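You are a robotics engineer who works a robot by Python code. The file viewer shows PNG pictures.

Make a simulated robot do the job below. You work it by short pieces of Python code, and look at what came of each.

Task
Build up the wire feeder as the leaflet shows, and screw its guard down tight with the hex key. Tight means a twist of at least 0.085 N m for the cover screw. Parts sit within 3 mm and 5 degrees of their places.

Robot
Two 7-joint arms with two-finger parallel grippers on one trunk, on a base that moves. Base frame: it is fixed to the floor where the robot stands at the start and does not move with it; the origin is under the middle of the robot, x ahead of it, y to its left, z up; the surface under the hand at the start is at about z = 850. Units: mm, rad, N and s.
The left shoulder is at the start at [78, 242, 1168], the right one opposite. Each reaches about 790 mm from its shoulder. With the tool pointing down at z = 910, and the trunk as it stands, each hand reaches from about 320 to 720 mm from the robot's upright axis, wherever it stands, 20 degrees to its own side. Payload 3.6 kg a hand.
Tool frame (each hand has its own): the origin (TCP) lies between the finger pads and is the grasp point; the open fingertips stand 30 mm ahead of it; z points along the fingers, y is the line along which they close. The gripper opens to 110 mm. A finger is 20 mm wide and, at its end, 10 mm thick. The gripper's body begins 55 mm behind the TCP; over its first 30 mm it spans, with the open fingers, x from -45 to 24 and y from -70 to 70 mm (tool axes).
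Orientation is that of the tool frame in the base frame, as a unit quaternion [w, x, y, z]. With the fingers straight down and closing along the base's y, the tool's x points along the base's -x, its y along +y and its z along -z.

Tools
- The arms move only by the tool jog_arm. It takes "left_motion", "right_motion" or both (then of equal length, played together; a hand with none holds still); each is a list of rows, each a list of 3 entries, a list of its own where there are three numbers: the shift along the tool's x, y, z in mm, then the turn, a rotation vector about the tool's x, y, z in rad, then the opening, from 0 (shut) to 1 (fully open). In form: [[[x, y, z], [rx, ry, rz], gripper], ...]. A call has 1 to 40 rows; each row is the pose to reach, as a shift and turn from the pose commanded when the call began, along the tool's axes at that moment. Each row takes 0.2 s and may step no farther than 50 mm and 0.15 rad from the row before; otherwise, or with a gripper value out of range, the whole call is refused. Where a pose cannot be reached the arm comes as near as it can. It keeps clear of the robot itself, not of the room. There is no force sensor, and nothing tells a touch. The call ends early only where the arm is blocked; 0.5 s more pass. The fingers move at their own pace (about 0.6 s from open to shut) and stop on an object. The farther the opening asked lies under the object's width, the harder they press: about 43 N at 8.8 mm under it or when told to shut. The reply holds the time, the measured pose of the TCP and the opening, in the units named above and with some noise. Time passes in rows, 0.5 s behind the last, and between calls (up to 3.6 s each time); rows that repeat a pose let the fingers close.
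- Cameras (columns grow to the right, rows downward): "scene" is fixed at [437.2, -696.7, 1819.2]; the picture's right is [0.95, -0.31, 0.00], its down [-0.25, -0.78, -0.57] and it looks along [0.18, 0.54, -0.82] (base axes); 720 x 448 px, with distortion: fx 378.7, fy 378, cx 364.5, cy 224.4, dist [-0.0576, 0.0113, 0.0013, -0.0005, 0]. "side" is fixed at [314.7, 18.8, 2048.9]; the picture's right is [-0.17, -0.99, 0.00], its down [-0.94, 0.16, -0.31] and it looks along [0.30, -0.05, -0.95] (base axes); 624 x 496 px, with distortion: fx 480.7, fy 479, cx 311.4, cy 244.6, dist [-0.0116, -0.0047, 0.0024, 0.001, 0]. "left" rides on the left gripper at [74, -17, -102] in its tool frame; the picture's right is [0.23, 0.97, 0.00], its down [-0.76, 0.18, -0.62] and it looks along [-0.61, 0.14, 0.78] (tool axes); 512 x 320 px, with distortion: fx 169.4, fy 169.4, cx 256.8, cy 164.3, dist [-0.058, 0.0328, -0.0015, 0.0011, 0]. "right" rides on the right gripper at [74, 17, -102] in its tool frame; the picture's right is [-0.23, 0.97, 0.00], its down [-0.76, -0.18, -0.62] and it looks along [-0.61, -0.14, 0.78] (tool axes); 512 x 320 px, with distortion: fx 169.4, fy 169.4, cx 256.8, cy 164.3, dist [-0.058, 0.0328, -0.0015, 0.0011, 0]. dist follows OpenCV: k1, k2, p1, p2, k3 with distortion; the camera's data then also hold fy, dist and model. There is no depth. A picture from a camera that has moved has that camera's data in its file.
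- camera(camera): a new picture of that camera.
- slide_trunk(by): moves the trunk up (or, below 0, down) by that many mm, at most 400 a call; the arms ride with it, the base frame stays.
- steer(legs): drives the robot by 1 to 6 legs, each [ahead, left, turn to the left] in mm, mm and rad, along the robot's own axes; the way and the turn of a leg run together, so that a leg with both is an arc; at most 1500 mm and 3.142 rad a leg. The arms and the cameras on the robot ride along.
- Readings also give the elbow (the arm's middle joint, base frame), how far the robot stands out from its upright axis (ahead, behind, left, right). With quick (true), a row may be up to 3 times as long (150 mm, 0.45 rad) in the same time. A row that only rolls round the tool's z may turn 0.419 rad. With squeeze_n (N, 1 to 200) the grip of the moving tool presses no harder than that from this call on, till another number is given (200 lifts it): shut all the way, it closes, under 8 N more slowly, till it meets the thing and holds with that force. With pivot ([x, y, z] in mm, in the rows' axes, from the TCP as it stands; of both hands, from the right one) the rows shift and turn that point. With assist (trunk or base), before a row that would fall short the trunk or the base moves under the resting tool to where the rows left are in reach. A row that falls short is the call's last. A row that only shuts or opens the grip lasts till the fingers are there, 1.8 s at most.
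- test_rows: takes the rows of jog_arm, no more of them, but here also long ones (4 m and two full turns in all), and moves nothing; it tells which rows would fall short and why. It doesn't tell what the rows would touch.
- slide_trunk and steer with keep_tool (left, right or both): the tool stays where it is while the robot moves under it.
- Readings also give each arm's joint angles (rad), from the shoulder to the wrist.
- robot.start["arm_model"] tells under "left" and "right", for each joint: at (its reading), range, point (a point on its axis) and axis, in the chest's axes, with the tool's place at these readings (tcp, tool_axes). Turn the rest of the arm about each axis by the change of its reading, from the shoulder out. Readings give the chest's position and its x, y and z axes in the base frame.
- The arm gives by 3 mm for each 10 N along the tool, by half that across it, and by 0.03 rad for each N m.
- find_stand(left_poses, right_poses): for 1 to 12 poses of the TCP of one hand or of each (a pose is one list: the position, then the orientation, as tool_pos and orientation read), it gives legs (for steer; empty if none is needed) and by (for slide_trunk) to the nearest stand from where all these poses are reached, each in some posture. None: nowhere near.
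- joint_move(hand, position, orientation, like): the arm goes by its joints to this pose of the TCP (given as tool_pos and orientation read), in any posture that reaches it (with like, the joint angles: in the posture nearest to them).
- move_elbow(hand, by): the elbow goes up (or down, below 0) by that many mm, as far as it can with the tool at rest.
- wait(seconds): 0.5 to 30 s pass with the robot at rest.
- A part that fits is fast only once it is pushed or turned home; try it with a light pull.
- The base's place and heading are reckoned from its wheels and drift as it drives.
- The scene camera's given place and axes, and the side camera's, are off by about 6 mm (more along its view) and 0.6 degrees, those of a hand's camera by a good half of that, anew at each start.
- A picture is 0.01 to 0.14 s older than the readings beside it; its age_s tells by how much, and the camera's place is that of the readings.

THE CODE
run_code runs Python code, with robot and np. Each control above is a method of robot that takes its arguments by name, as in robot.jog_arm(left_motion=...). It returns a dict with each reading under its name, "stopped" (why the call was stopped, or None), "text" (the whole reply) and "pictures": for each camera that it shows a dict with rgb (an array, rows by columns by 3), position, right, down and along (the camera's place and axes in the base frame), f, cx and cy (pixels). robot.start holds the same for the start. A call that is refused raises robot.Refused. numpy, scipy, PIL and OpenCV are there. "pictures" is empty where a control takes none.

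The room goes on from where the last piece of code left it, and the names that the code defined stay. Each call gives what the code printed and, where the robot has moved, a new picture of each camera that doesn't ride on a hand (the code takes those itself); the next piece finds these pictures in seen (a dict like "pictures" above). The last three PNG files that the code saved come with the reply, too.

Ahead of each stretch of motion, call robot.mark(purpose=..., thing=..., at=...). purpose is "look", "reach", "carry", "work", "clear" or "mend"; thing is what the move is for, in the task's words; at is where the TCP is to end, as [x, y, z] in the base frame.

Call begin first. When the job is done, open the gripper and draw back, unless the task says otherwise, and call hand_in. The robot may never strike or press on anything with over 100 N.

Request:
begin()

```text
The code runs in /workdir/runs/start0.
clock: 0.0
left_tool_pos: [472.3, 243.4, 1198.7]
left_orientation: [0.0, -0.001, 1.0, 0.001]
left_width: 110.0
left_joint angles: [2.445, 0.761, -1.855, 1.637, 2.861, -2.194, 1.625]
left_elbow: [268.7, 435.6, 1323.8]
right_tool_pos: [477.7, -172.1, 1203.7]
right_orientation: [0.0, 0.0, 1.0, 0.0]
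right_width: 110.1
right_joint angles: [2.412, 0.588, -1.805, 1.581, -1.752, 2.14, -2.913]
right_elbow: [296.4, -389.5, 1334.9]
trunk travel left (down, up): [-284.0, 479.0]
robot x, y, heading: [-1.5, 5.7, -0.005]
stands out: [532.0, 270.0, 510.0, 463.0]
chest position: [58.5, -1.1, 1171.1]
chest axes: [[0.9866, 0.0, -0.1629], [0.0, 1.0, 0.0], [0.1629, 0.0, 0.9866]]
at 0 s; pictures: scene, side
```

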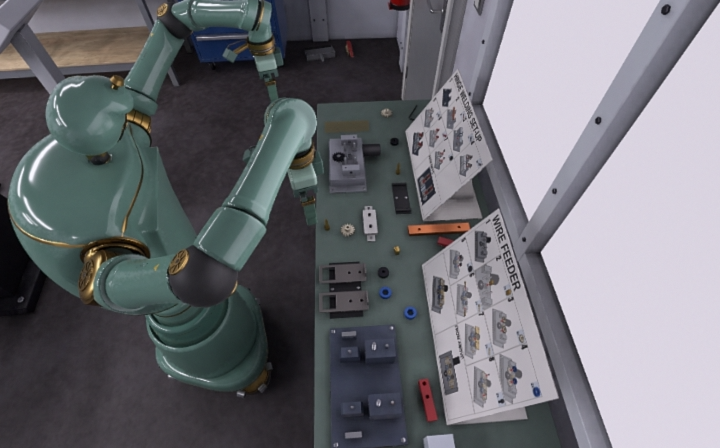

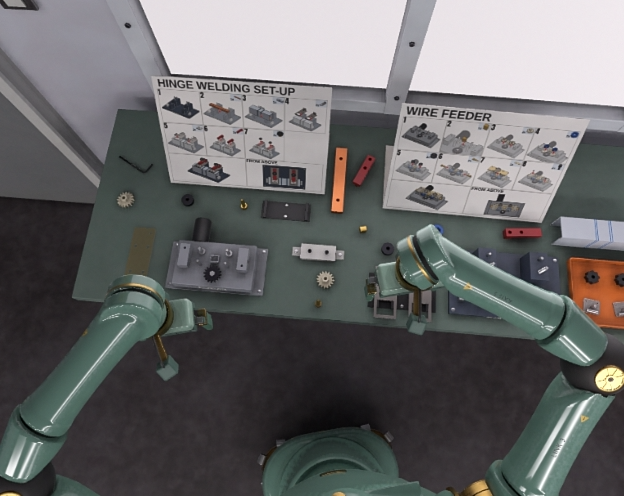

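```python
from PIL import Image
import cv2, json
print(robot.start.keys())
def save(p,name,scale=2,crop=None):
    im=Image.fromarray(np.asarray(p['rgb']).astype(np.uint8))
    if crop: im=im.crop(crop)
    im=im.resize((int(im.width*scale),int(im.height*scale)),Image.LANCZOS)
    im.save(name)
P={}
for c in ['scene','side','left','right']:
    r=robot.camera(camera=c)
    P[c]=r['pictures'][c]
    print(c,{k:v for k,v in P[c].items() if k!='rgb'})
save(P['side'],'a.png',5,(380,90,600,230))
save(P['left'],'b.png',2.5)
save(P['right'],'c.png',2.5)
print(robot.start['arm_model'])
```

```text
dict_keys(['stopped', 'text', 'clock', 'left_tool_pos', 'left_orientation', 'left_width', 'left_joint angles', 'left_elbow', 'right_tool_pos', 'right_orientation', 'right_width', 'right_joint angles', 'right_elbow', 'trunk travel left (down, up)', 'robot x, y, heading', 'stands out', 'chest position', 'chest axes', 'pictures', 'arm_model'])
scene {'position': array([ 437.2, -696.7, 1819.2]), 'right': array([ 0.9511, -0.3089,  0.    ]), 'down': array([-0.2532, -0.7798, -0.5725]), 'along': array([ 0.1768,  0.5445, -0.8199]), 'f': 378.7, 'cx': 364.5, 'cy': 224.4, 'fy': 378.0, 'dist': array([-0.0576,  0.0113,  0.0013, -0.0005,  0.    ]), 'model': 'radial', 'age_s': 0.058}
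side {'position': array([ 314.7,   18.8, 2048.9]), 'right': array([-0.1693, -0.9856,  0.    ]), 'down': array([-0.9379,  0.1611, -0.3073]), 'along': array([ 0.3028, -0.052 , -0.9516]), 'f': 480.7, 'cx': 311.4, 'cy': 244.6, 'fy': 479.0, 'dist': array([-0.0116, -0.0047,  0.0024,  0.001 ,  0.    ]), 'model': 'radial', 'age_s': 0.083}
left {'position': array([ 399.4,  225.1, 1300.5]), 'right': array([-0.2275,  0.9737, -0.0011]), 'down': array([0.7612, 0.1786, 0.6234]), 'along': array([ 0.6074,  0.1409, -0.7818]), 'f': 169.4, 'cx': 256.8, 'cy': 164.3, 'fy': 169.4, 'dist': array([-0.058 ,  0.0328, -0.0015,  0.0011,  0.    ]), 'model': 'radial', 'age_s': 0.046}
right {'position': array([ 403.6, -154.3, 1306.1]), 'right': array([2.264e-01, 9.740e-01, 7.000e-04]), 'down': array([ 0.7626, -0.1777,  0.622 ]), 'along': array([ 0.6059, -0.1403, -0.7831]), 'f': 169.4, 'cx': 256.8, 'cy': 164.3, 'fy': 169.4, 'dist': array([-0.058 ,  0.0328, -0.0015,  0.0011,  0.    ]), 'model': 'radial', 'age_s': 0.028}
{'left': {'at': [2.44451, 0.76131, -1.85581, 1.63625, 2.8599, -2.19318, 1.6242], 'range': [[-1.15192, 2.96706], [-0.40143, 2.56563], [-2.56563, 2.56563], [0.03491, 2.51327], [-2.86234, 2.86234], [-2.86234, 2.86234], [-3.00197, 3.00197]], 'point': [[19.3, 173.6, 0.2], [19.3, 241.7, 0.2], [62.8, 306.2, 52.2], [182.9, 436.7, 183.0], [253.7, 387.4, 226.5], [372.9, 242.8, 283.4], [381.9, 242.8, 229.2]], 'axis': [[0.0, -1.0, 0.0], [-0.7671, 0.0, 0.6416], [-0.4644, -0.6899, -0.5553], [0.6117, 0.2036, -0.7645], [-0.6087, 0.7383, -0.2904], [-0.9349, 0.0452, 0.3521], [-0.1634, 0.0002, 0.9866]], 'slides': [False, False, False, False, False, False, False], 'tcp': [404.0, 242.7, 96.0], 'tool_axes': [[-0.9866, -0.0013, -0.1634], [-0.0013, 1.0, -0.0004], [0.1634, -0.0002, -0.9866]]}, 'right': {'at': [2.41274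, 0.58818, -1.80415, 1.58092, -1.75196, 2.13977, -2.91243], 'range': [[-1.15192, 2.96706], [-0.40143, 2.56563], [-2.56563, 2.56563], [0.03491, 2.51327], [-2.86234, 2.86234], [-2.86234, 2.86234], [-3.00197, 3.00197]], 'point': [[19.3, -173.7, 0.2], [19.3, -241.7, 0.2], [71.1, -293.7, 58.3], [207.6, -391.3, 201.2], [272.4, -332.1, 241.7], [375.4, -172.5, 289.2], [384.4, -172.5, 235.0]], 'axis': [[0.0, -1.0, 0.0], [0.7463, 0.0, -0.6656], [0.5537, -0.5549, 0.6209], [-0.6407, 0.1924, 0.7433], [0.5263, 0.8149, 0.2427], [-0.113, 0.8432, -0.5255], [0.1626, 0.0, -0.9867]], 'slides': [False, False, False, False, False, False, False], 'tcp': [406.3, -172.5, 101.8], 'tool_axes': [[-0.9867, -0.0002, -0.1626], [-0.0002, 1.0, 0.0], [0.1626, 0.0, -0.9867]]}}
at 0 s; pictures: a.png, b.png, c.png
```

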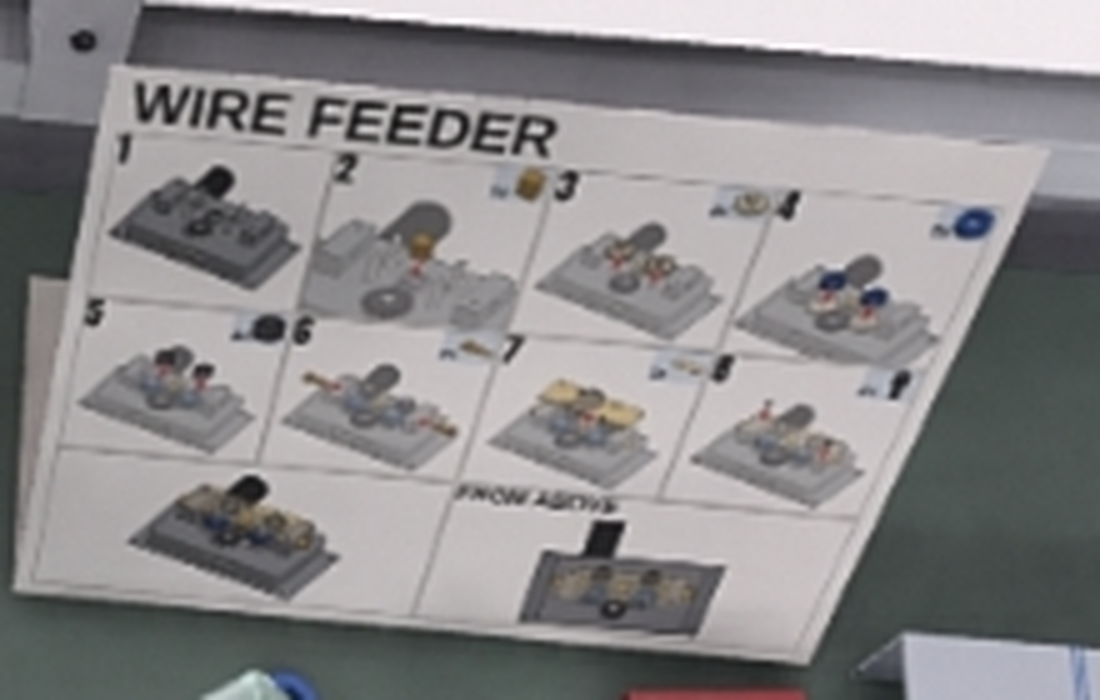

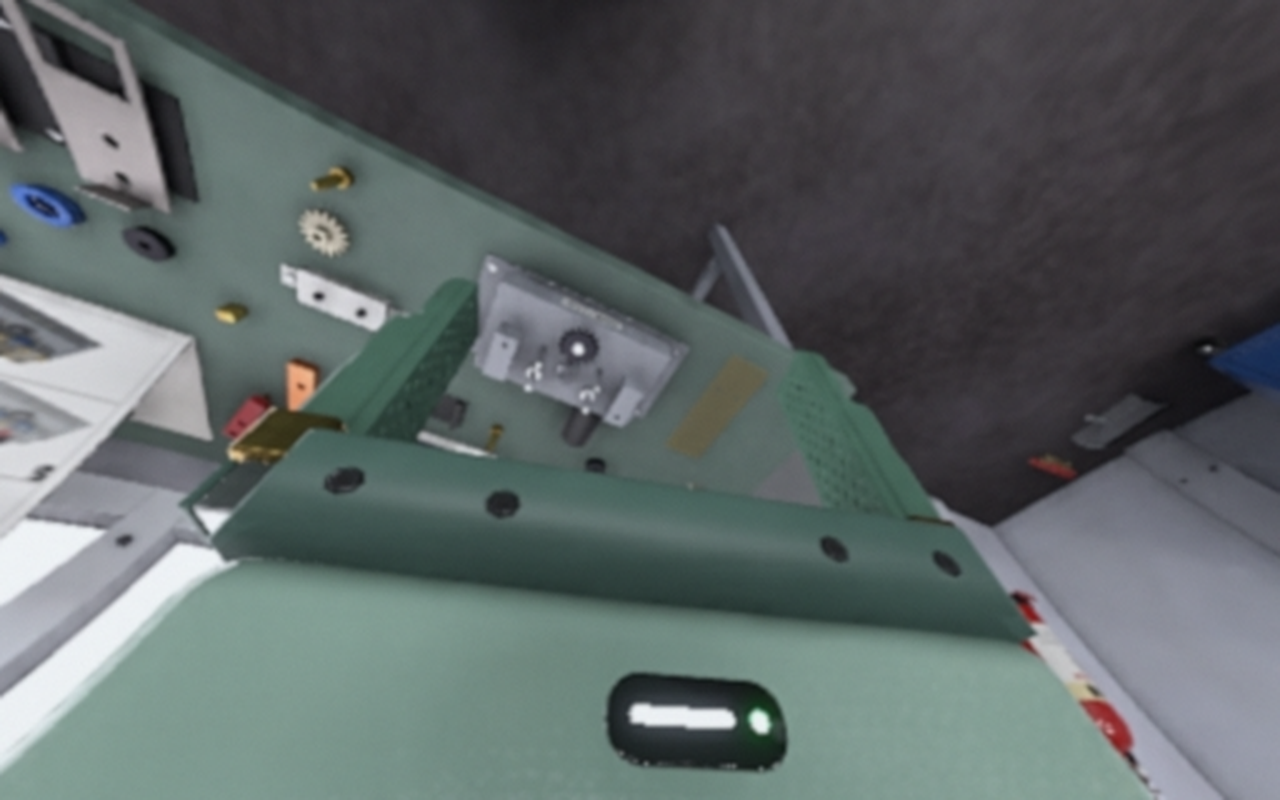

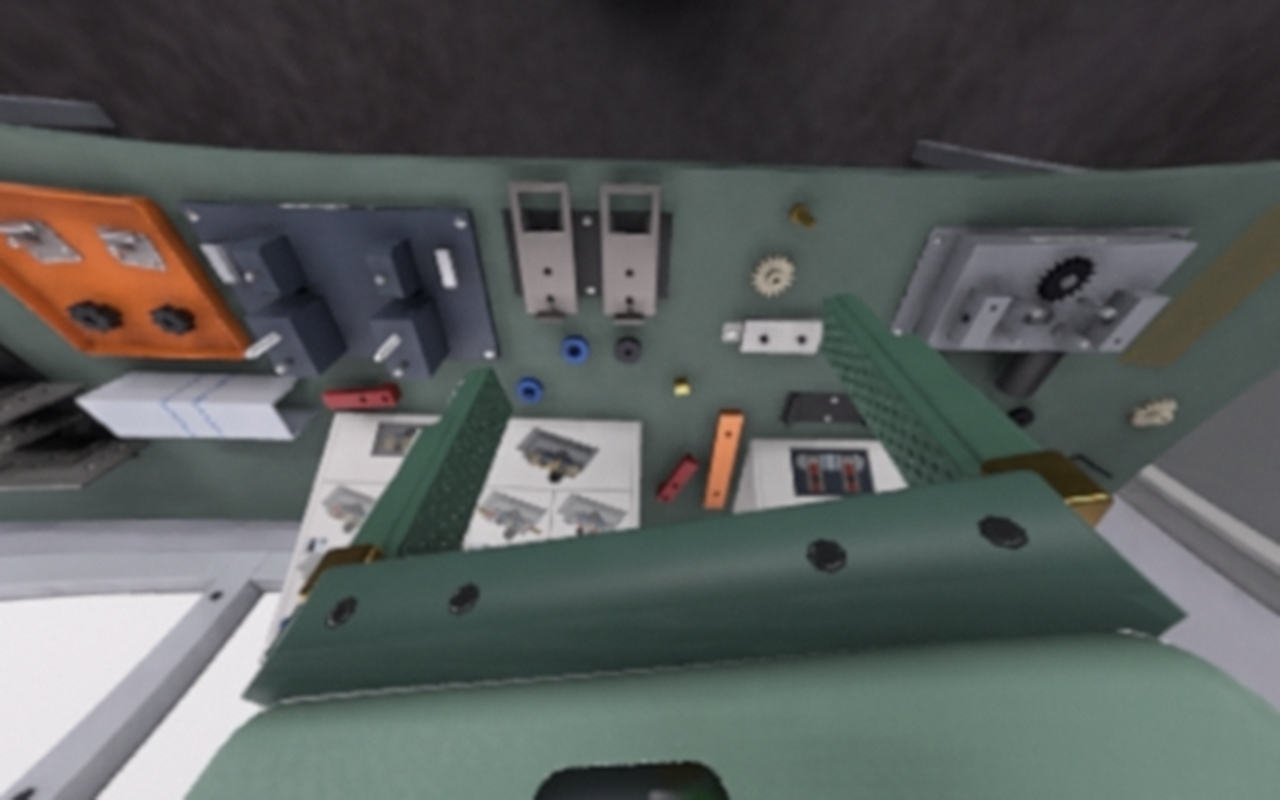

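```python
def grab(c,n=6):
    ims=[];
    for i in range(n):
        p=robot.camera(camera=c)['pictures'][c]; ims.append(np.asarray(p['rgb']).astype(float))
    p=dict(p); p['rgb']=np.clip(np.mean(ims,0),0,255); p['cam']=c
    return p
S0=grab('side',10); C0=grab('scene',10)
save(S0,'a.png',6,(100,140,300,310))
save(S0,'b.png',6,(280,140,480,330))
save(C0,'c.png',5,(410,200,570,430))
```

```text
at 0 s; pictures: a.png, b.png, c.png
```

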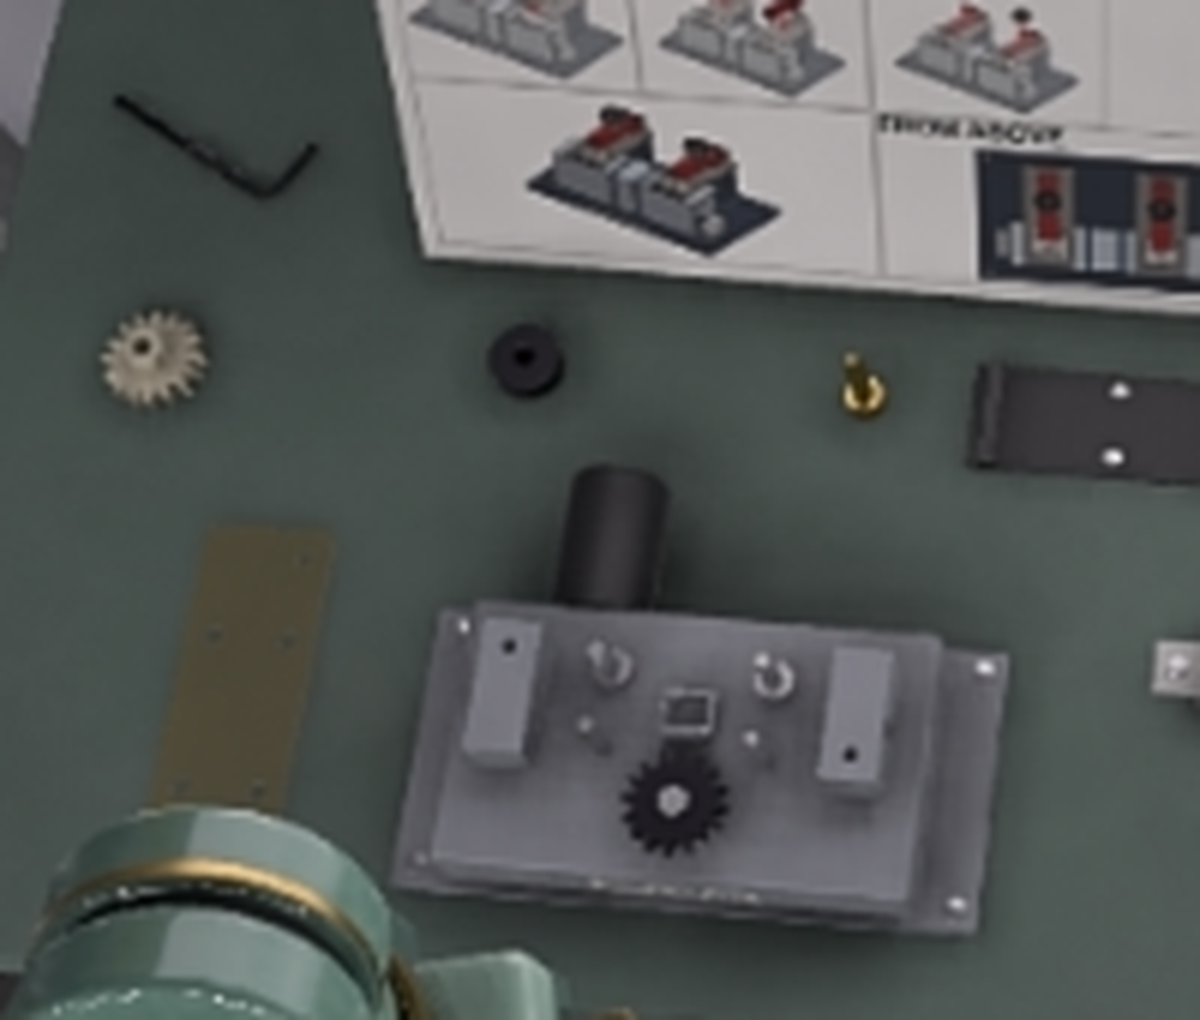

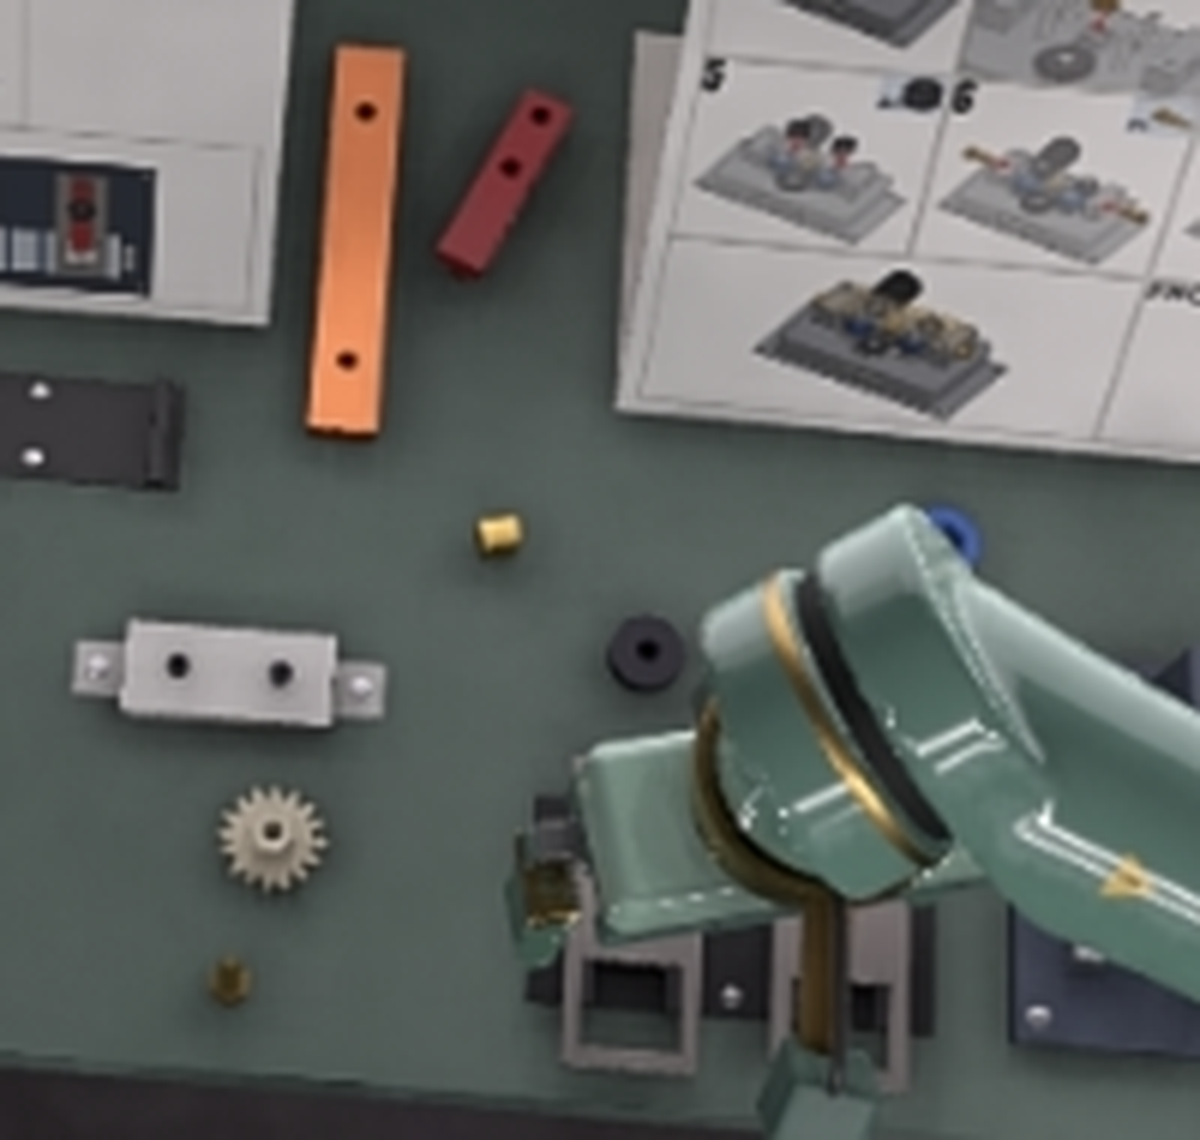

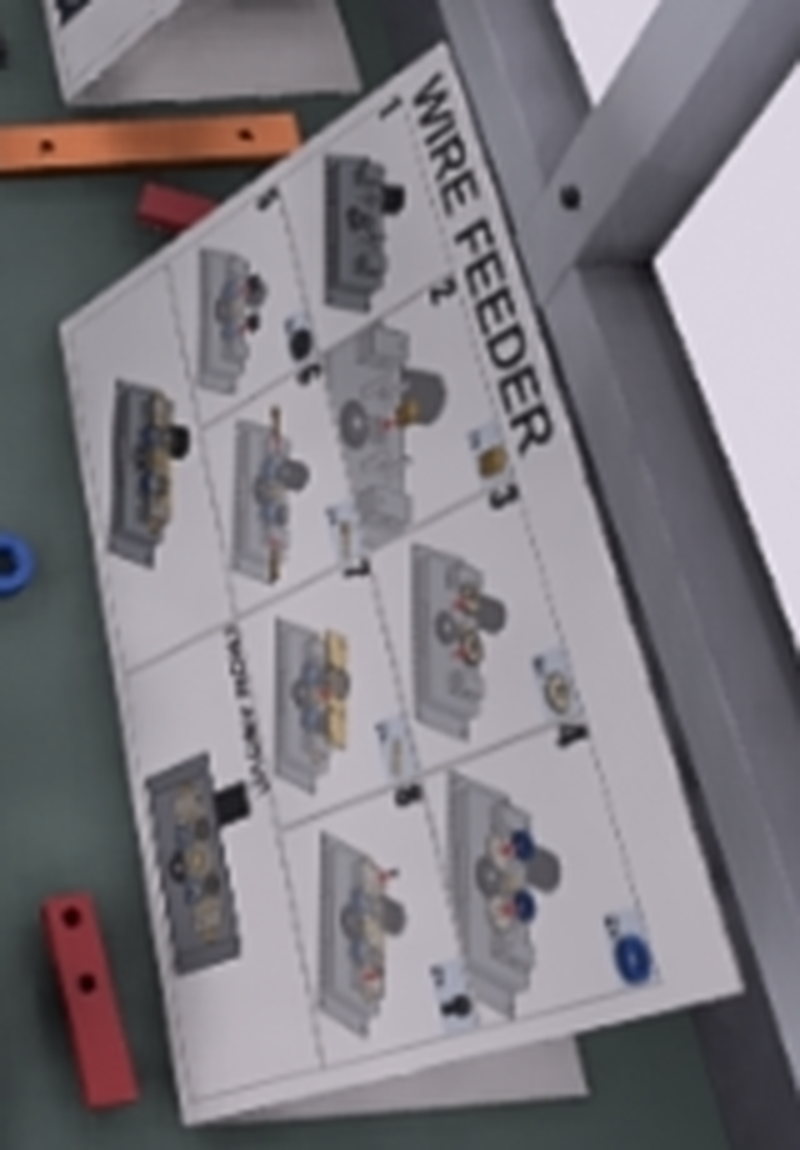

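```python
from scipy.spatial.transform import Rotation as Rot
from scipy.optimize import least_squares
def Kof(p): return np.array([[p['f'],0,p['cx']],[0,p['fy'],p['cy']],[0,0,1.]])
def Rof(p):
    M=np.array([p['right'],p['down'],p['along']],float); u,s,vt=np.linalg.svd(M); return u@vt
def proj(p,X):
    X=np.atleast_2d(np.asarray(X,float)); Y=(X-p['position'])@Rof(p).T
    x=Y[:,0]/Y[:,2]; y=Y[:,1]/Y[:,2]; k1,k2,p1,p2,k3=p['dist']; r2=x*x+y*y
    d=1+k1*r2+k2*r2**2+k3*r2**3
    xd=x*d+2*p1*x*y+p2*(r2+2*x*x); yd=y*d+p1*(r2+2*y*y)+2*p2*x*y
    return np.stack([p['f']*xd+p['cx'],p['fy']*yd+p['cy']],1)
def ray(p,uv):
    q=cv2.undistortPointsIter(np.array([[uv]],float),Kof(p),np.array(p['dist'],float),None,None,(3,100,1e-10))[0,0]
    d=Rof(p).T@np.array([q[0],q[1],1]); return d/np.linalg.norm(d)
def onz(p,uv,z):
    d=ray(p,uv); return p['position']+d*(z-p['position'][2])/d[2]
def tri(obs):
    A=np.zeros((3,3));b=np.zeros(3)
    for p,uv in obs:
        d=ray(p,uv);M=np.eye(3)-np.outer(d,d);A+=M;b+=M@p['position']
    X=np.linalg.solve(A,b); return X,[np.round(proj(p,X)[0]-uv,1) for p,uv in obs]
from PIL import ImageDraw
def view(p,name,crop=None,scale=4,pts=None,gamma=1.0,grid=10):
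    a=np.clip(np.asarray(p['rgb'],float),0,255)
    a=255*(a/255)**gamma
    H,W=a.shape[:2]
    if crop is None: crop=(0,0,W,H)
    x0,y0,x1,y1=[int(v) for v in crop]
    im=Image.fromarray(a.astype(np.uint8)).crop((x0,y0,x1,y1)); im=im.resize((int(im.width*scale),int(im.height*scale)),Image.BICUBIC)
    d=ImageDraw.Draw(im)
    T=lambda u,v:((u-x0+.5)*scale,(v-y0+.5)*scale)
    if grid:
        for u in range(-(-x0//grid)*grid,x1,grid):
            X,_=T(u,0); d.line([X,0,X,6],fill=(255,255,0)); d.text((X+2,6),str(u),fill=(255,255,0))
        for v in range(-(-y0//grid)*grid,y1,grid):
            _,Y=T(0,v); d.line([0,Y,6,Y],fill=(255,255,0)); d.text((8,Y-5),str(v),fill=(255,255,0))
    if pts is not None:
        for u,v in pts:
            X,Y=T(u,v); d.ellipse([X-1.5,Y-1.5,X+1.5,Y+1.5],fill=(255,0,0))
    if name: im.save(name)
    return im
np.set_printoptions(precision=2,suppress=True,linewidth=160)
L0=grab('left',6); R0=grab('right',6)
view(C0,'a.png',(310,95,430,205),9)
view(C0,'b.png',(310,195,430,330),8)
view(L0,'c.png',(170,90,320,200),8)
```

```text
at 0 s; pictures: a.png, b.png, c.png
```

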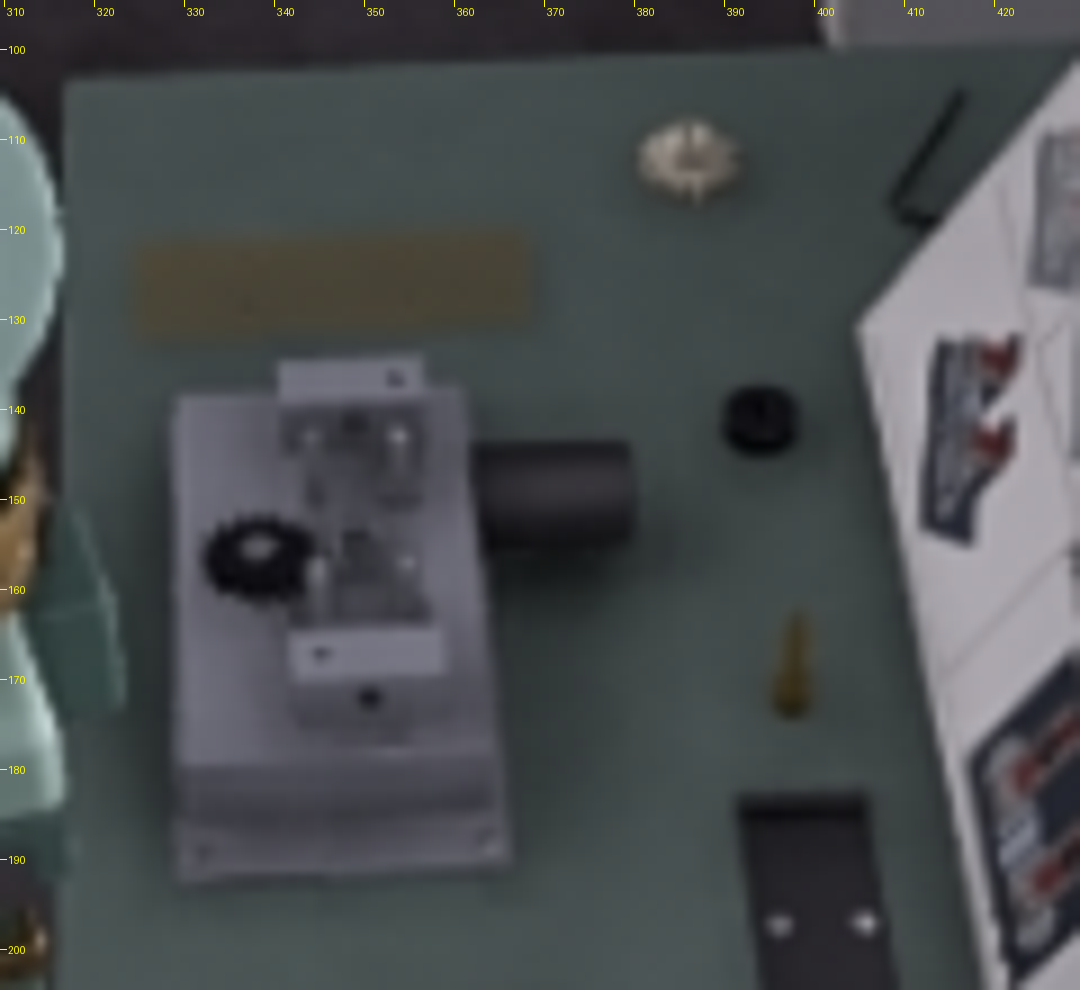

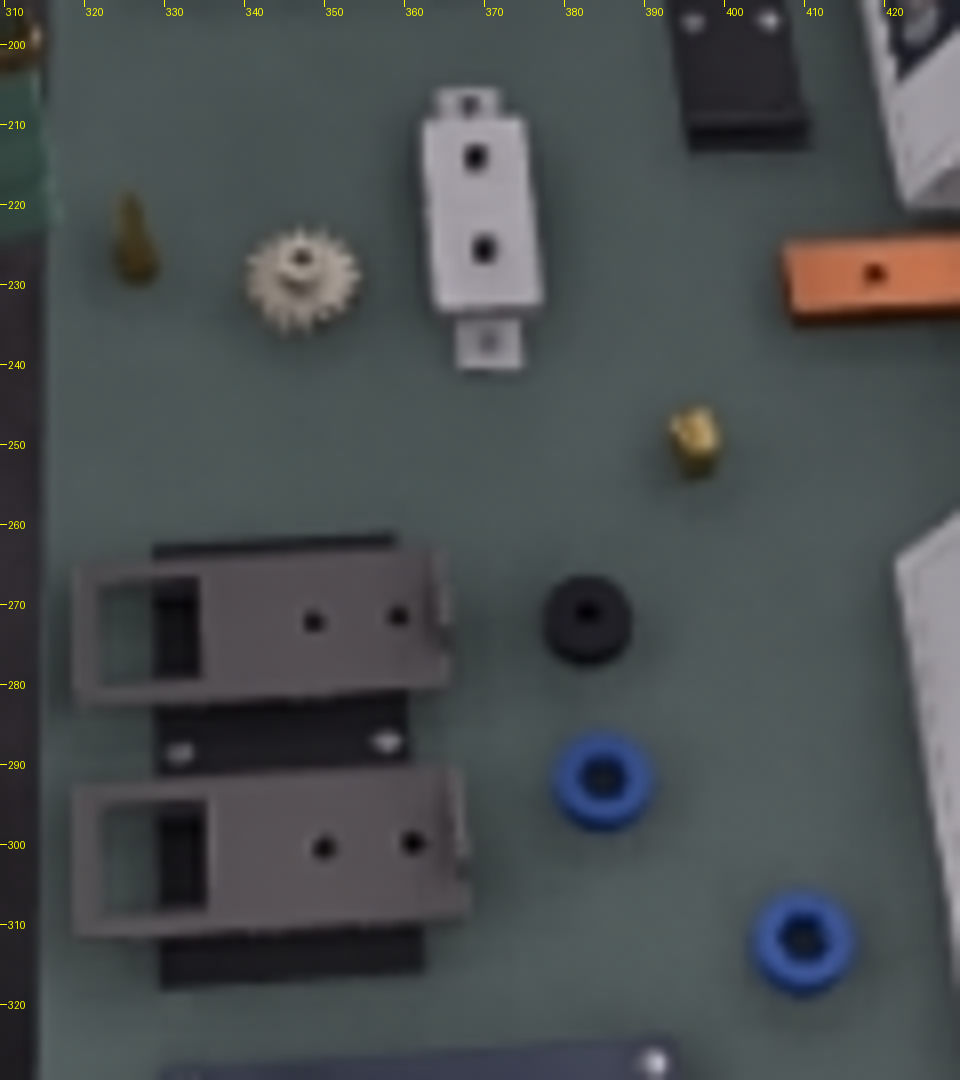

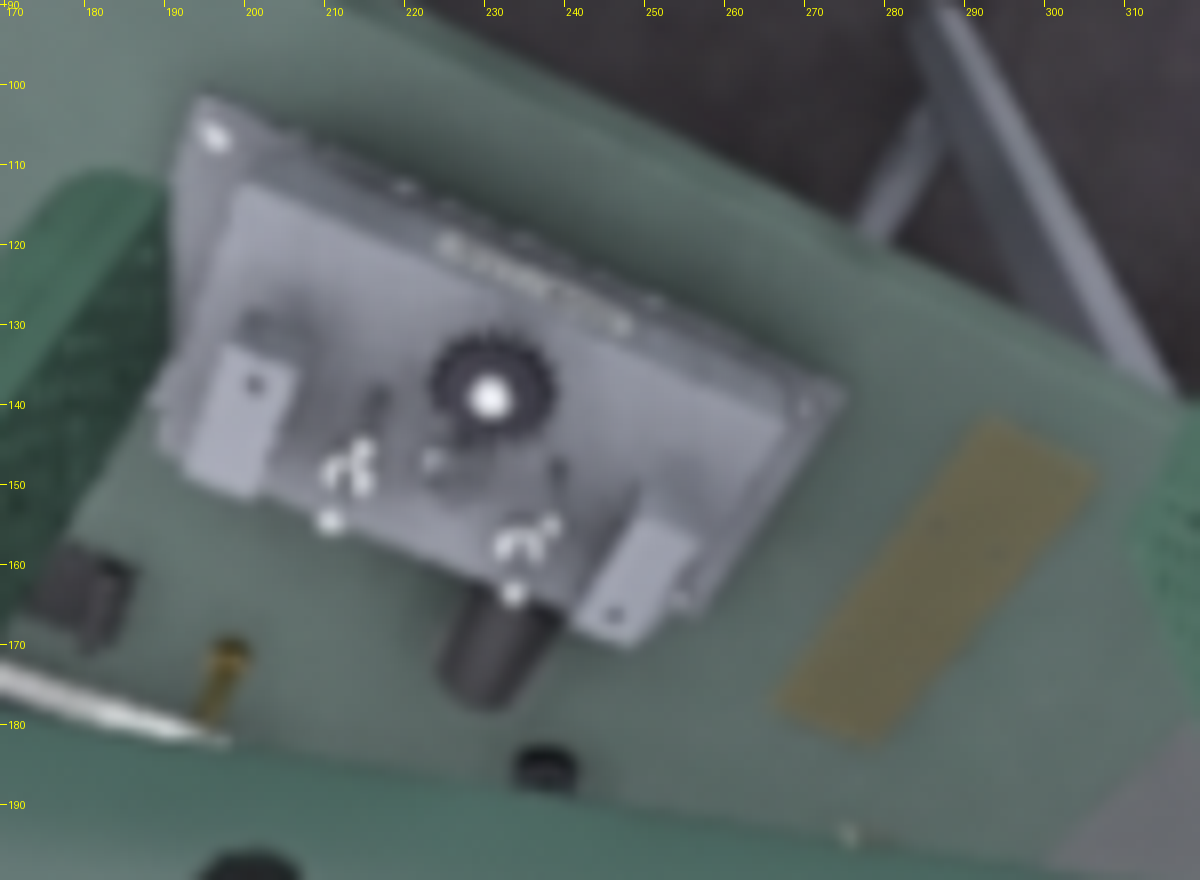

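```python
def uv(X,Y,o,s): return np.array([o[0]+X/s-.5,o[1]+Y/s-.5])
sa=lambda X,Y:(S0,uv(X,Y,(100,140),6)); sb=lambda X,Y:(S0,uv(X,Y,(280,140),6))
ca=lambda X,Y:(C0,uv(X,Y,(310,95),9)); cb=lambda X,Y:(C0,uv(X,Y,(310,195),8))
la=lambda X,Y:(L0,uv(X,Y,(170,90),8))
items={'holeL':[sa(509,646),ca(396,378),la(615,615)],'holeR':[sa(850,754),ca(321,654),la(254,385)],'cap':[sa(673,800),ca(258,547),la(490,398)],
'gear2':[sa(142,346),ca(690,145)],'black2':[sa(523,355),ca(758,412)],'guide2tip':[sa(850,357),ca(798,615)],
'keyend':[sa(118,100),ca(963,92)],'keycorner':[sa(265,195),ca(897,210)],
'screwL':[sb(178,665),cb(476,156)],'screwR':[sb(281,674),cb(484,248)],'gear1':[sb(272,831),cb(302,257)],'guide1':[sb(230,965),cb(130,197)],
'cguide':[sb(499,533),cb(695,428)],'black1':[sb(647,650),cb(587,611)],'blue2':[sb(955,538),cb(803,937)],
'guardFL':[sa(210,525),ca(528,230),la(875,745)],'guardFR':[sa(337,532),ca(535,325),la(772,705)],
'plateNR':[sa(975,935),ca(178,882),la(200,93)],'plateFR':[sa(1010,655),ca(513,864)],
'topNR':[sa(910,900),ca(180,765),la(243,183)],'topNL':[sa(432,855),ca(176,397),la(790,422)],'topFR':[sa(942,636),ca(500,748)],'topFL':[sa(478,602),ca(465,385)]}
for k,o in items.items():
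    X,e=tri(o); print(k,X,e)
print('blue1',onz(*cb(603,775),860))
view(S0,'a.png',(380,95,600,230),6)
view(R0,'b.png',(170,60,350,220),7)
```

```text
holeL [714.01 267.06 919.33] [array([0.4, 2.6]), array([ 1.1, -0.1]), array([0.1, 1.1])]
holeR [644.77 134.71 920.8 ] [array([0.2, 2.3]), array([ 1. , -0.2]), array([-0.1,  1. ])]
cap [641.65 209.48 905.62] [array([0.5, 2.5]), array([ 1.1, -0.3]), array([0., 1.])]
gear2 [897.4  425.23 872.45] [array([0.7, 2.8]), array([ 1.7, -1.1])]
black2 [865.8  259.23 870.45] [array([0.6, 2.5]), array([ 1.6, -1. ])]
guide2tip [823.5  113.29 908.87] [array([0.5, 2.3]), array([ 1.6, -1. ])]
keyend [1029.33  433.78  863.27] [array([0.6, 2.5]), array([ 1.4, -1. ])]
keycorner [971.84 370.96 859.52] [array([0.5, 2.1]), array([ 1.3, -0.9])]
screwL [669.4  -37.24 877.58] [array([0.3, 1.4]), array([ 1. , -0.6])]
screwR [658.26 -79.62 877.81] [array([0.3, 1.3]), array([ 1. , -0.5])]
gear1 [591.11 -63.58 879.55] [array([0.3, 1.2]), array([ 1. , -0.5])]
guide1 [533.53 -35.31 905.47] [array([0.3, 1.2]), array([ 0.9, -0.4])]
cguide [ 703.68 -182.51  883.93] [array([0.3, 1.1]), array([ 0.9, -0.5])]
black1 [ 643.95 -235.8   874.1 ] [array([0.3, 1.1]), array([ 1. , -0.5])]
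blue2 [ 668.65 -375.03  883.46] [array([0.3, 1.1]), array([ 1. , -0.5])]
guardFL [814.74 406.02 856.3 ] [array([0.4, 2.6]), array([1.1, 0. ]), array([0.2, 1. ])]
guardFR [801.6  352.14 853.87] [array([0.2, 3.1]), array([ 1.5, -0.5]), array([-0.1,  0.6])]
plateNR [576.92  99.04 859.04] [array([0.3, 1.9]), array([ 0.9, -0.3]), array([-0.1,  0.6])]
plateFR [695.73  66.52 863.79] [array([0.4, 1.5]), array([ 1.1, -0.6])]
topNR [587.46 121.89 895.12] [array([-0.2,  2.1]), array([ 1.2, -0.3]), array([-0.5,  0.4])]
topNL [636.92 312.53 892.52] [array([0.3, 3.3]), array([ 1.3, -0.2]), array([-0.2,  1.4])]
topFR [698.34  92.08 898.51] [array([0.3, 1.3]), array([ 0.9, -0.5])]
topFL [746.86 283.33 895.14] [array([0.4, 1.6]), array([ 1. , -0.6])]
blue1 [ 627.86 -291.24  860.  ]
at 0 s; pictures: a.png, b.png
```

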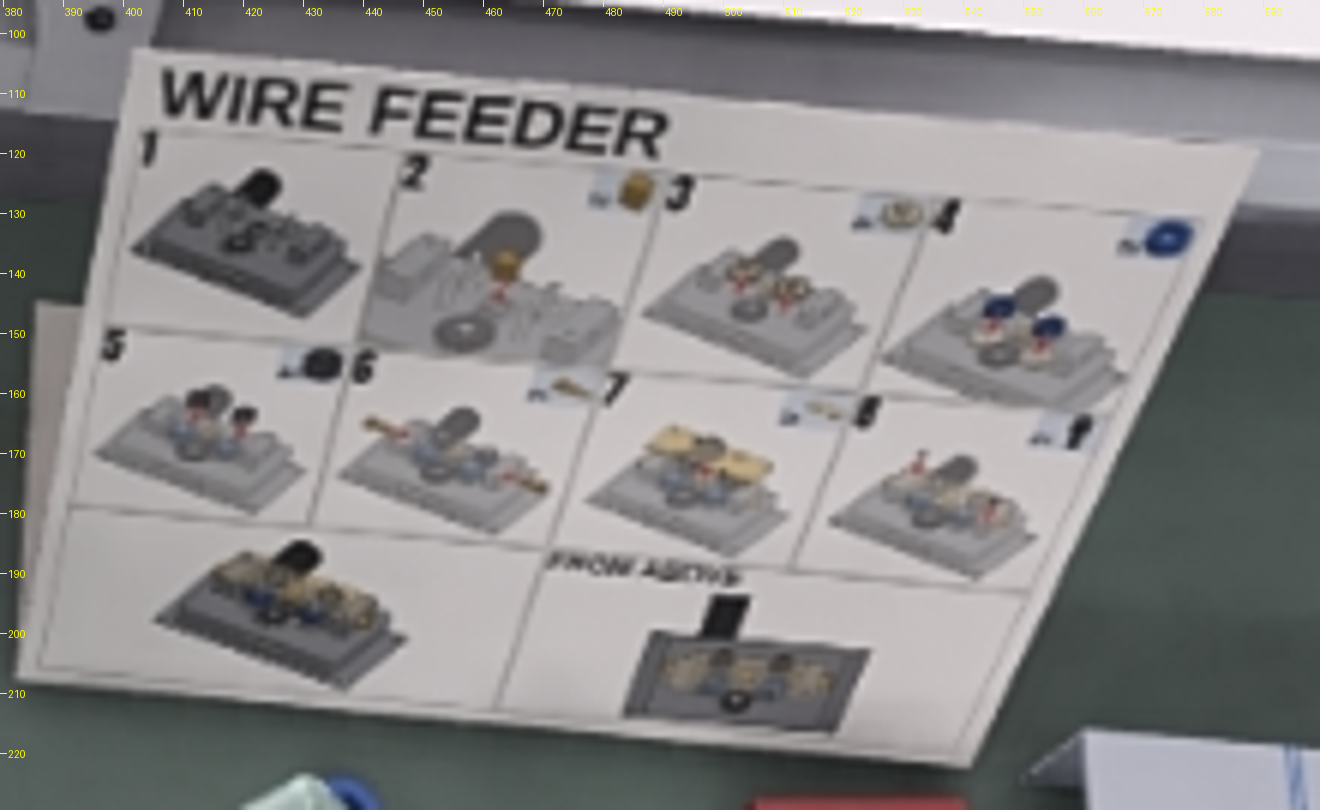

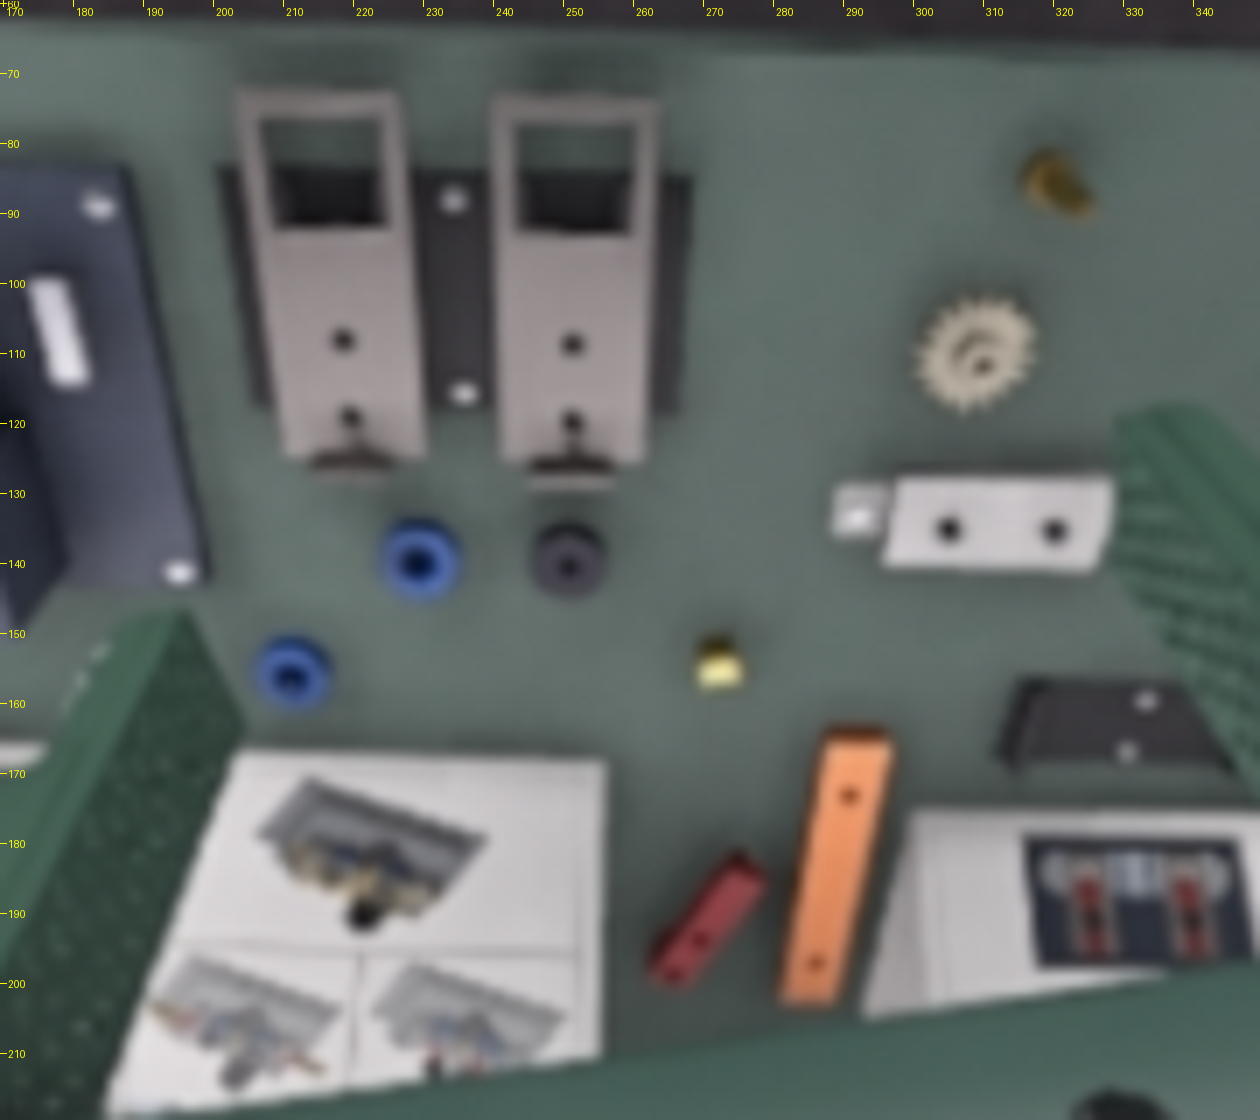

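```python
s2=lambda X,Y:(S0,uv(X,Y,(380,95),6)); c2=lambda X,Y:(C0,uv(X,Y,(410,200),5))
LF={}
for k,o in {'TL':[s2(133,47),c2(444,42)],'TR':[s2(1259,150),c2(744,991)],'BR':[s2(968,768),c2(186,1126)],'BL':[s2(16,678),c2(59,330)]}.items():
    LF[k],e=tri(o); print(k,LF[k],e)
for k,o in {'hBL':[(S0,(170.5,182.5)),(C0,(404.7,130.5))],'hBR':[(S0,(324.5,193.8)),(C0,(422.3,220.5))],'hTL':[(S0,(152,76)),(C0,(456,69))],'hTR':[(S0,(333,86)),(C0,(492,159))]}.items():
    LF[k],e=tri(o); print(k,LF[k],e)
print('edge',onz(S0,(72,298),853),onz(S0,(400,325),853),onz(S0,(117,108),853))
AM=robot.start['arm_model']
def fk_chest(h,q):
    m=AM[h]; R=np.eye(3); t=np.zeros(3); pts=[]; axs=[]
    for i in range(7):
        a=np.array(m['axis'][i]);a=a/np.linalg.norm(a); p=np.array(m['point'][i])
        pts.append(R@p+t); axs.append(R@a)
        Ri=Rot.from_rotvec(a*(q[i]-m['at'][i])).as_matrix()
        t=R@(p-Ri@p)+t; R=R@Ri
    return R@np.array(m['tcp'])+t, R@np.array(m['tool_axes']).T, np.array(pts), np.array(axs)
st=robot.start
Cp=np.array(st['chest position']); Cr=np.array(st['chest axes']).T
for h in ['left','right']:
    p,R,pts,axs=fk_chest(h,st[h+'_joint angles']); print(h,Cp+Cr@p,st[h+'_tool_pos'],Cp+Cr.T@p); print(Cp+pts@Cr.T); print(Cr@R)
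print(st['text'])
```

```text
TL [ 900.91 -286.68 1126.31] [array([0.1, 1.7]), array([ 1.4, -0.8])]
TR [ 791.68 -686.48 1128.21] [array([0. , 0.3]), array([ 0.3, -0.2])]
BR [ 648.75 -649.31  869.09] [array([0.1, 0.2]), array([ 0.2, -0.1])]
BL [ 757.76 -248.71  864.65] [array([0.3, 1.5]), array([ 1.3, -0.7])]
hBL [923.54 298.88 867.71] [array([0.4, 2. ]), array([ 1.3, -0.8])]
hBR [ 821.52 -104.59  867.46] [array([0.3, 1.5]), array([ 1.2, -0.7])]
hTL [1063.77  258.9  1124.6 ] [array([0.6, 3.4]), array([ 1.9, -1.5])]
hTR [ 965.21 -142.68 1129.45] [array([0.2, 2.4]), array([ 1.8, -1.1])]
edge [658.19 575.5  853.  ] [ 451.13 -227.41  853.  ] [1202.86  438.06  853.  ]
left [ 472.4   241.28 1200.31] [472.3, 243.4, 1198.7] [ 441.04  241.28 1331.82]
[[  77.57  172.5  1168.15]
 [  77.57  240.6  1168.15]
 [ 128.96  305.08 1212.41]
 [ 268.72  435.52 1322.01]
 [ 345.57  386.12 1353.45]
 [ 472.22  241.36 1390.27]
 [ 472.28  241.36 1335.33]]
[[-1. -0.  0.]
 [-0.  1. -0.]
 [-0. -0. -1.]]
right [ 475.96 -173.7  1204.81] [477.7, -172.1, 1203.7] [ 442.96 -173.7  1337.22]
[[  77.57 -174.8  1168.15]
 [  77.57 -242.8  1168.15]
 [ 138.19 -294.79 1217.  ]
 [ 296.25 -392.36 1335.62]
 [ 366.83 -333.15 1364.89]
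 [ 476.26 -173.56 1394.73]
 [ 476.24 -173.6  1339.79]]
[[-1. -0. -0.]
 [-0.  1. -0.]
 [ 0. -0. -1.]]
clock: 0.0
left_tool_pos: [472.3, 243.4, 1198.7]
left_orientation: [0.0, -0.001, 1.0, 0.001]
left_width: 110.0
left_joint angles: [2.445, 0.761, -1.855, 1.637, 2.861, -2.194, 1.625]
left_elbow: [268.7, 435.6, 1323.8]
right_tool_pos: [477.7, -172.1, 1203.7]
right_orientation: [0.0, 0.0, 1.0, 0.0]
right_width: 110.1
right_joint angles: [2.412, 0.588, -1.805, 1.581, -1.752, 2.14, -2.913]
right_elbow: [296.4, -389.5, 1334.9]
trunk travel left (down, up): [-284.0, 479.0]
robot x, y, heading: [-1.5, 5.7, -0.005]
stands out: [532.0, 270.0, 510.0, 463.0]
chest position: [58.5, -1.1, 1171.1]
chest axes: [[0.9866, 0.0, -0.1629], [0.0, 1.0, 0.0], [0.1629, 0.0, 0.9866]]
at 0 s; pictures: none, as the robot has not moved
```

```python
TH=-0.253
Wd=np.array([np.cos(TH),np.sin(TH),0]); Ud=np.array([-np.sin(TH),np.cos(TH),0]); Zd=np.array([0,0,1.])
Bm=np.array([Wd,Ud,Zd]).T     # bench->base
B=lambda w,u,z:Bm@np.array([w,u,z],float)
toB=lambda X:np.asarray(X)@Bm
def Rz(a): return Rot.from_rotvec([0,0,a]).as_matrix()
def Ry(a): return Rot.from_rotvec([0,a,0]).as_matrix()
def Rx(a): return Rot.from_rotvec([a,0,0]).as_matrix()
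RD=np.diag([-1.,1,-1])
def ori(yaw=0,pitch=0):   # yaw (deg) about z from bench default; pitch (deg)>0: fingers swing to tool +x (camera side goes up)
    return Bm@Rz(np.radians(yaw))@RD@Ry(np.radians(pitch))
def q2R(q): return Rot.from_quat([q[1],q[2],q[3],q[0]]).as_matrix()
def R2q(R): x=Rot.from_matrix(R).as_quat(); return [float(x[3]),float(x[0]),float(x[1]),float(x[2])]
def ik(h,p,R,Cp,Cr,q0=None,tries=1,w=0.02):
    rg=np.array(AM[h]['range']); pc=Cr.T@(p-Cp); Rc=Cr.T@R; out=[]
    for t in range(tries):
        qs=np.array(q0) if (t==0 and q0 is not None) else rg[:,0]+np.random.rand(7)*(rg[:,1]-rg[:,0])
        qs=np.clip(qs,rg[:,0]+1e-3,rg[:,1]-1e-3)
        def f(q):
            a,b,_,_=fk_chest(h,q); return np.r_[(a-pc)/10,Rot.from_matrix(b@Rc.T).as_rotvec()*20,w*(q-qs)]
        s=least_squares(f,qs,bounds=(rg[:,0],rg[:,1]),max_nfev=60); out.append((np.linalg.norm(s.fun[:6]),s.x))
    out.sort(key=lambda x:x[0]); return out
w0,u0=210,280
Cr1=Bm@Cr; Cp1=B(w0+60,u0,1171)
tests=[('right','cguide',B(727,0,900),ori(0)),('right','seat',B(612,364,940),ori(0)),('right','pinL',B(595,400,940),ori(0)),('right','pinL90',B(595,400,940),ori(90)),('right','blue2',B(741,-196,885),ori(0)),
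('right','guide1',B(525,99,900),ori(0)),('right','guide1t',B(515,89,885),ori(-135,60)),('left','gear2',B(762,636,885),ori(0)),('left','guide2',B(768,315,900),ori(0)),('left','key',B(868,637,883),ori(0,-15)),('left','guard',B(611,570,883),ori(0)),
('left','keyturn',B(620,430,1020),ori(0)),('right','look',B(800,-250,1040),ori(0,-41))]
for h,n,p,R in tests:
    o=ik(h,p,R,Cp1,Cr1,st[h+'_joint angles'],1)[0]; print(h,n,round(o[0],3),o[1],toB(Cp1+Cr1@fk_chest(h,o[1])[2][3]))
```

```text
right cguide 0.0 [ 1.82  0.85 -1.95  1.67 -1.97  1.49 -2.77] [ 515.98 -177.69 1177.65]
right seat 0.001 [ 1.84 -0.05 -1.8   1.6  -1.94  1.59 -1.99] [ 598.3    82.1  1194.38]
right pinL 0.0 [ 1.8  -0.16 -1.76  1.52 -1.98  1.64 -1.97] [ 592.41  115.56 1183.72]
right pinL90 4.554 [ 2.24 -0.27 -2.13  1.76 -1.57  0.93 -3.  ] [ 554.09  145.89 1296.19]
right blue2 3.212 [ 2.15  0.96 -2.57  1.47 -1.64  1.08 -3.  ] [ 474.29 -208.47 1223.15]
right guide1 0.0 [ 1.73  0.87 -1.91  2.46 -2.33  1.63 -2.01] [ 511.56 -182.2  1157.41]
right guide1t 1.127 [ 1.12  1.46 -2.03  2.51 -0.7  -0.54 -1.33] [ 331.89 -268.82 1122.43]
left gear2 0.0 [ 1.75  0.88 -1.91  1.41  2.07 -1.49  0.94] [ 508.6   745.27 1162.59]
left guide2 0.001 [ 1.84  0.11 -2.04  1.21  2.25 -1.41  1.42] [ 601.62  530.27 1189.03]
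left key 0.0 [ 1.7   0.68 -1.9   1.03  1.97 -1.19  0.69] [ 548.24  696.96 1150.21]
left guard 0.0 [ 1.82  1.12 -2.01  2.14  1.83 -1.48  1.47] [ 449.94  790.63 1168.95]
left keyturn 0.0 [ 2.08  0.71 -1.82  2.12  2.3  -1.7   1.88] [ 531.84  703.22 1247.52]
right look 1.196 [ 2.53  1.24 -2.57  1.54 -1.77  0.75 -3.  ] [ 387.59 -252.   1233.3 ]
at 0 s; pictures: none, as the robot has not moved
```

```python
robot.mark(purpose="reach",thing="wire feeder",at=[float(v) for v in B(210+478,280-176,1203)])
r=robot.steer(legs=[[245,246,-0.248]])
print(r['text'])
ST=r
```

```text
clock: 3.7
left_tool_pos: [797.4, 324.0, 1197.9]
left_orientation: [0.0, 0.128, 0.992, 0.001]
left_width: 110.0
left_joint angles: [2.445, 0.761, -1.857, 1.635, 2.861, -2.194, 1.625]
left_elbow: [647.2, 565.5, 1319.8]
right_tool_pos: [692.5, -78.4, 1203.9]
right_orientation: [0.0, 0.129, 0.992, 0.0]
right_width: 110.1
right_joint angles: [2.412, 0.588, -1.805, 1.58, -1.752, 2.14, -2.913]
right_elbow: [464.7, -243.1, 1334.7]
trunk travel left (down, up): [-284.0, 479.0]
robot x, y, heading: [278.1, 207.9, -0.259]
stands out: [533.0, 326.0, 510.0, 463.0]
chest position: [333.1, 196.4, 1170.3]
chest axes: [[0.9537, -0.2527, -0.163], [0.2561, 0.9667, -0.0004], [0.1576, -0.0414, 0.9866]]
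at 4 s; pictures: scene, side
```

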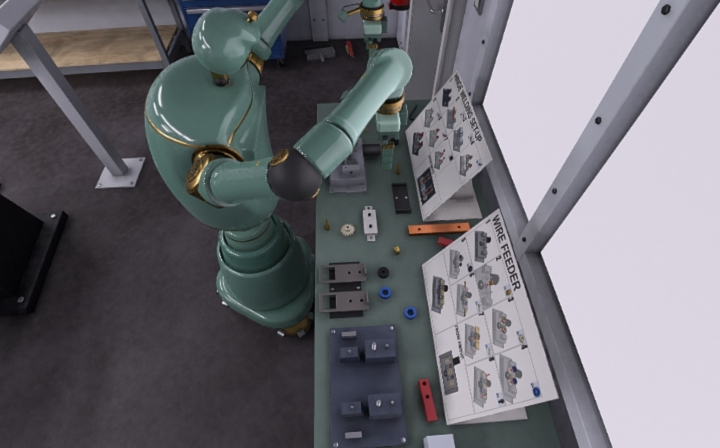

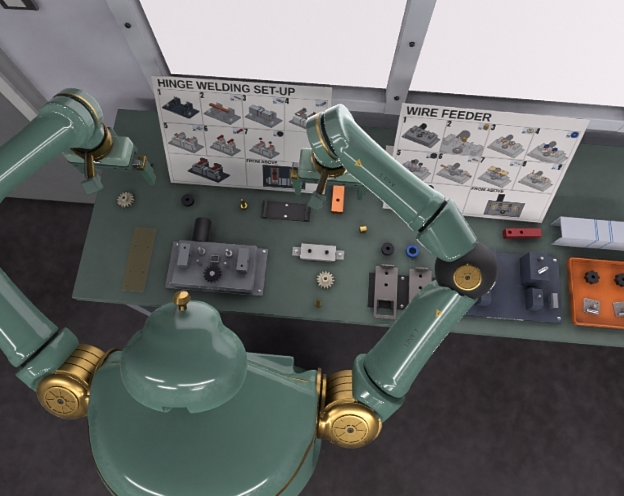

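```python
CAM0={'left':dict(t=np.array([74,-17,-102.])),'right':dict(t=np.array([74,17,-102.]))}
def grab(c,n=5):
    ims=[];rs=[];ps=[]
    for i in range(n):
        r=robot.camera(camera=c); p=r['pictures'][c]; ims.append(np.asarray(p['rgb']).astype(np.float32)); rs.append(r); ps.append(p)
    p=dict(p); p['rgb']=np.clip(np.mean(ims,0),0,255); p['cam']=c
    for k in ['position','right','down','along']: p[k]=np.mean([x[k] for x in ps],0)
    p['rs']=[{k:v for k,v in x.items() if k!='pictures'} for x in rs]
    return p
L1=grab('left',8); R1=grab('right',8)
print(R1['rs'][0])
for x in R1['rs']: print(x.get('right_tool_pos'),x.get('right_orientation'),x.get('clock'))
view(L1,'a.png',None,2.5,grid=50); view(R1,'b.png',None,2.5,grid=50)
```

```text
{'stopped': None, 'text': 'taken', 'taken': ''}
None None None
None None None
None None None
None None None
None None None
None None None
None None None
None None None
at 4 s; pictures: a.png, b.png
```

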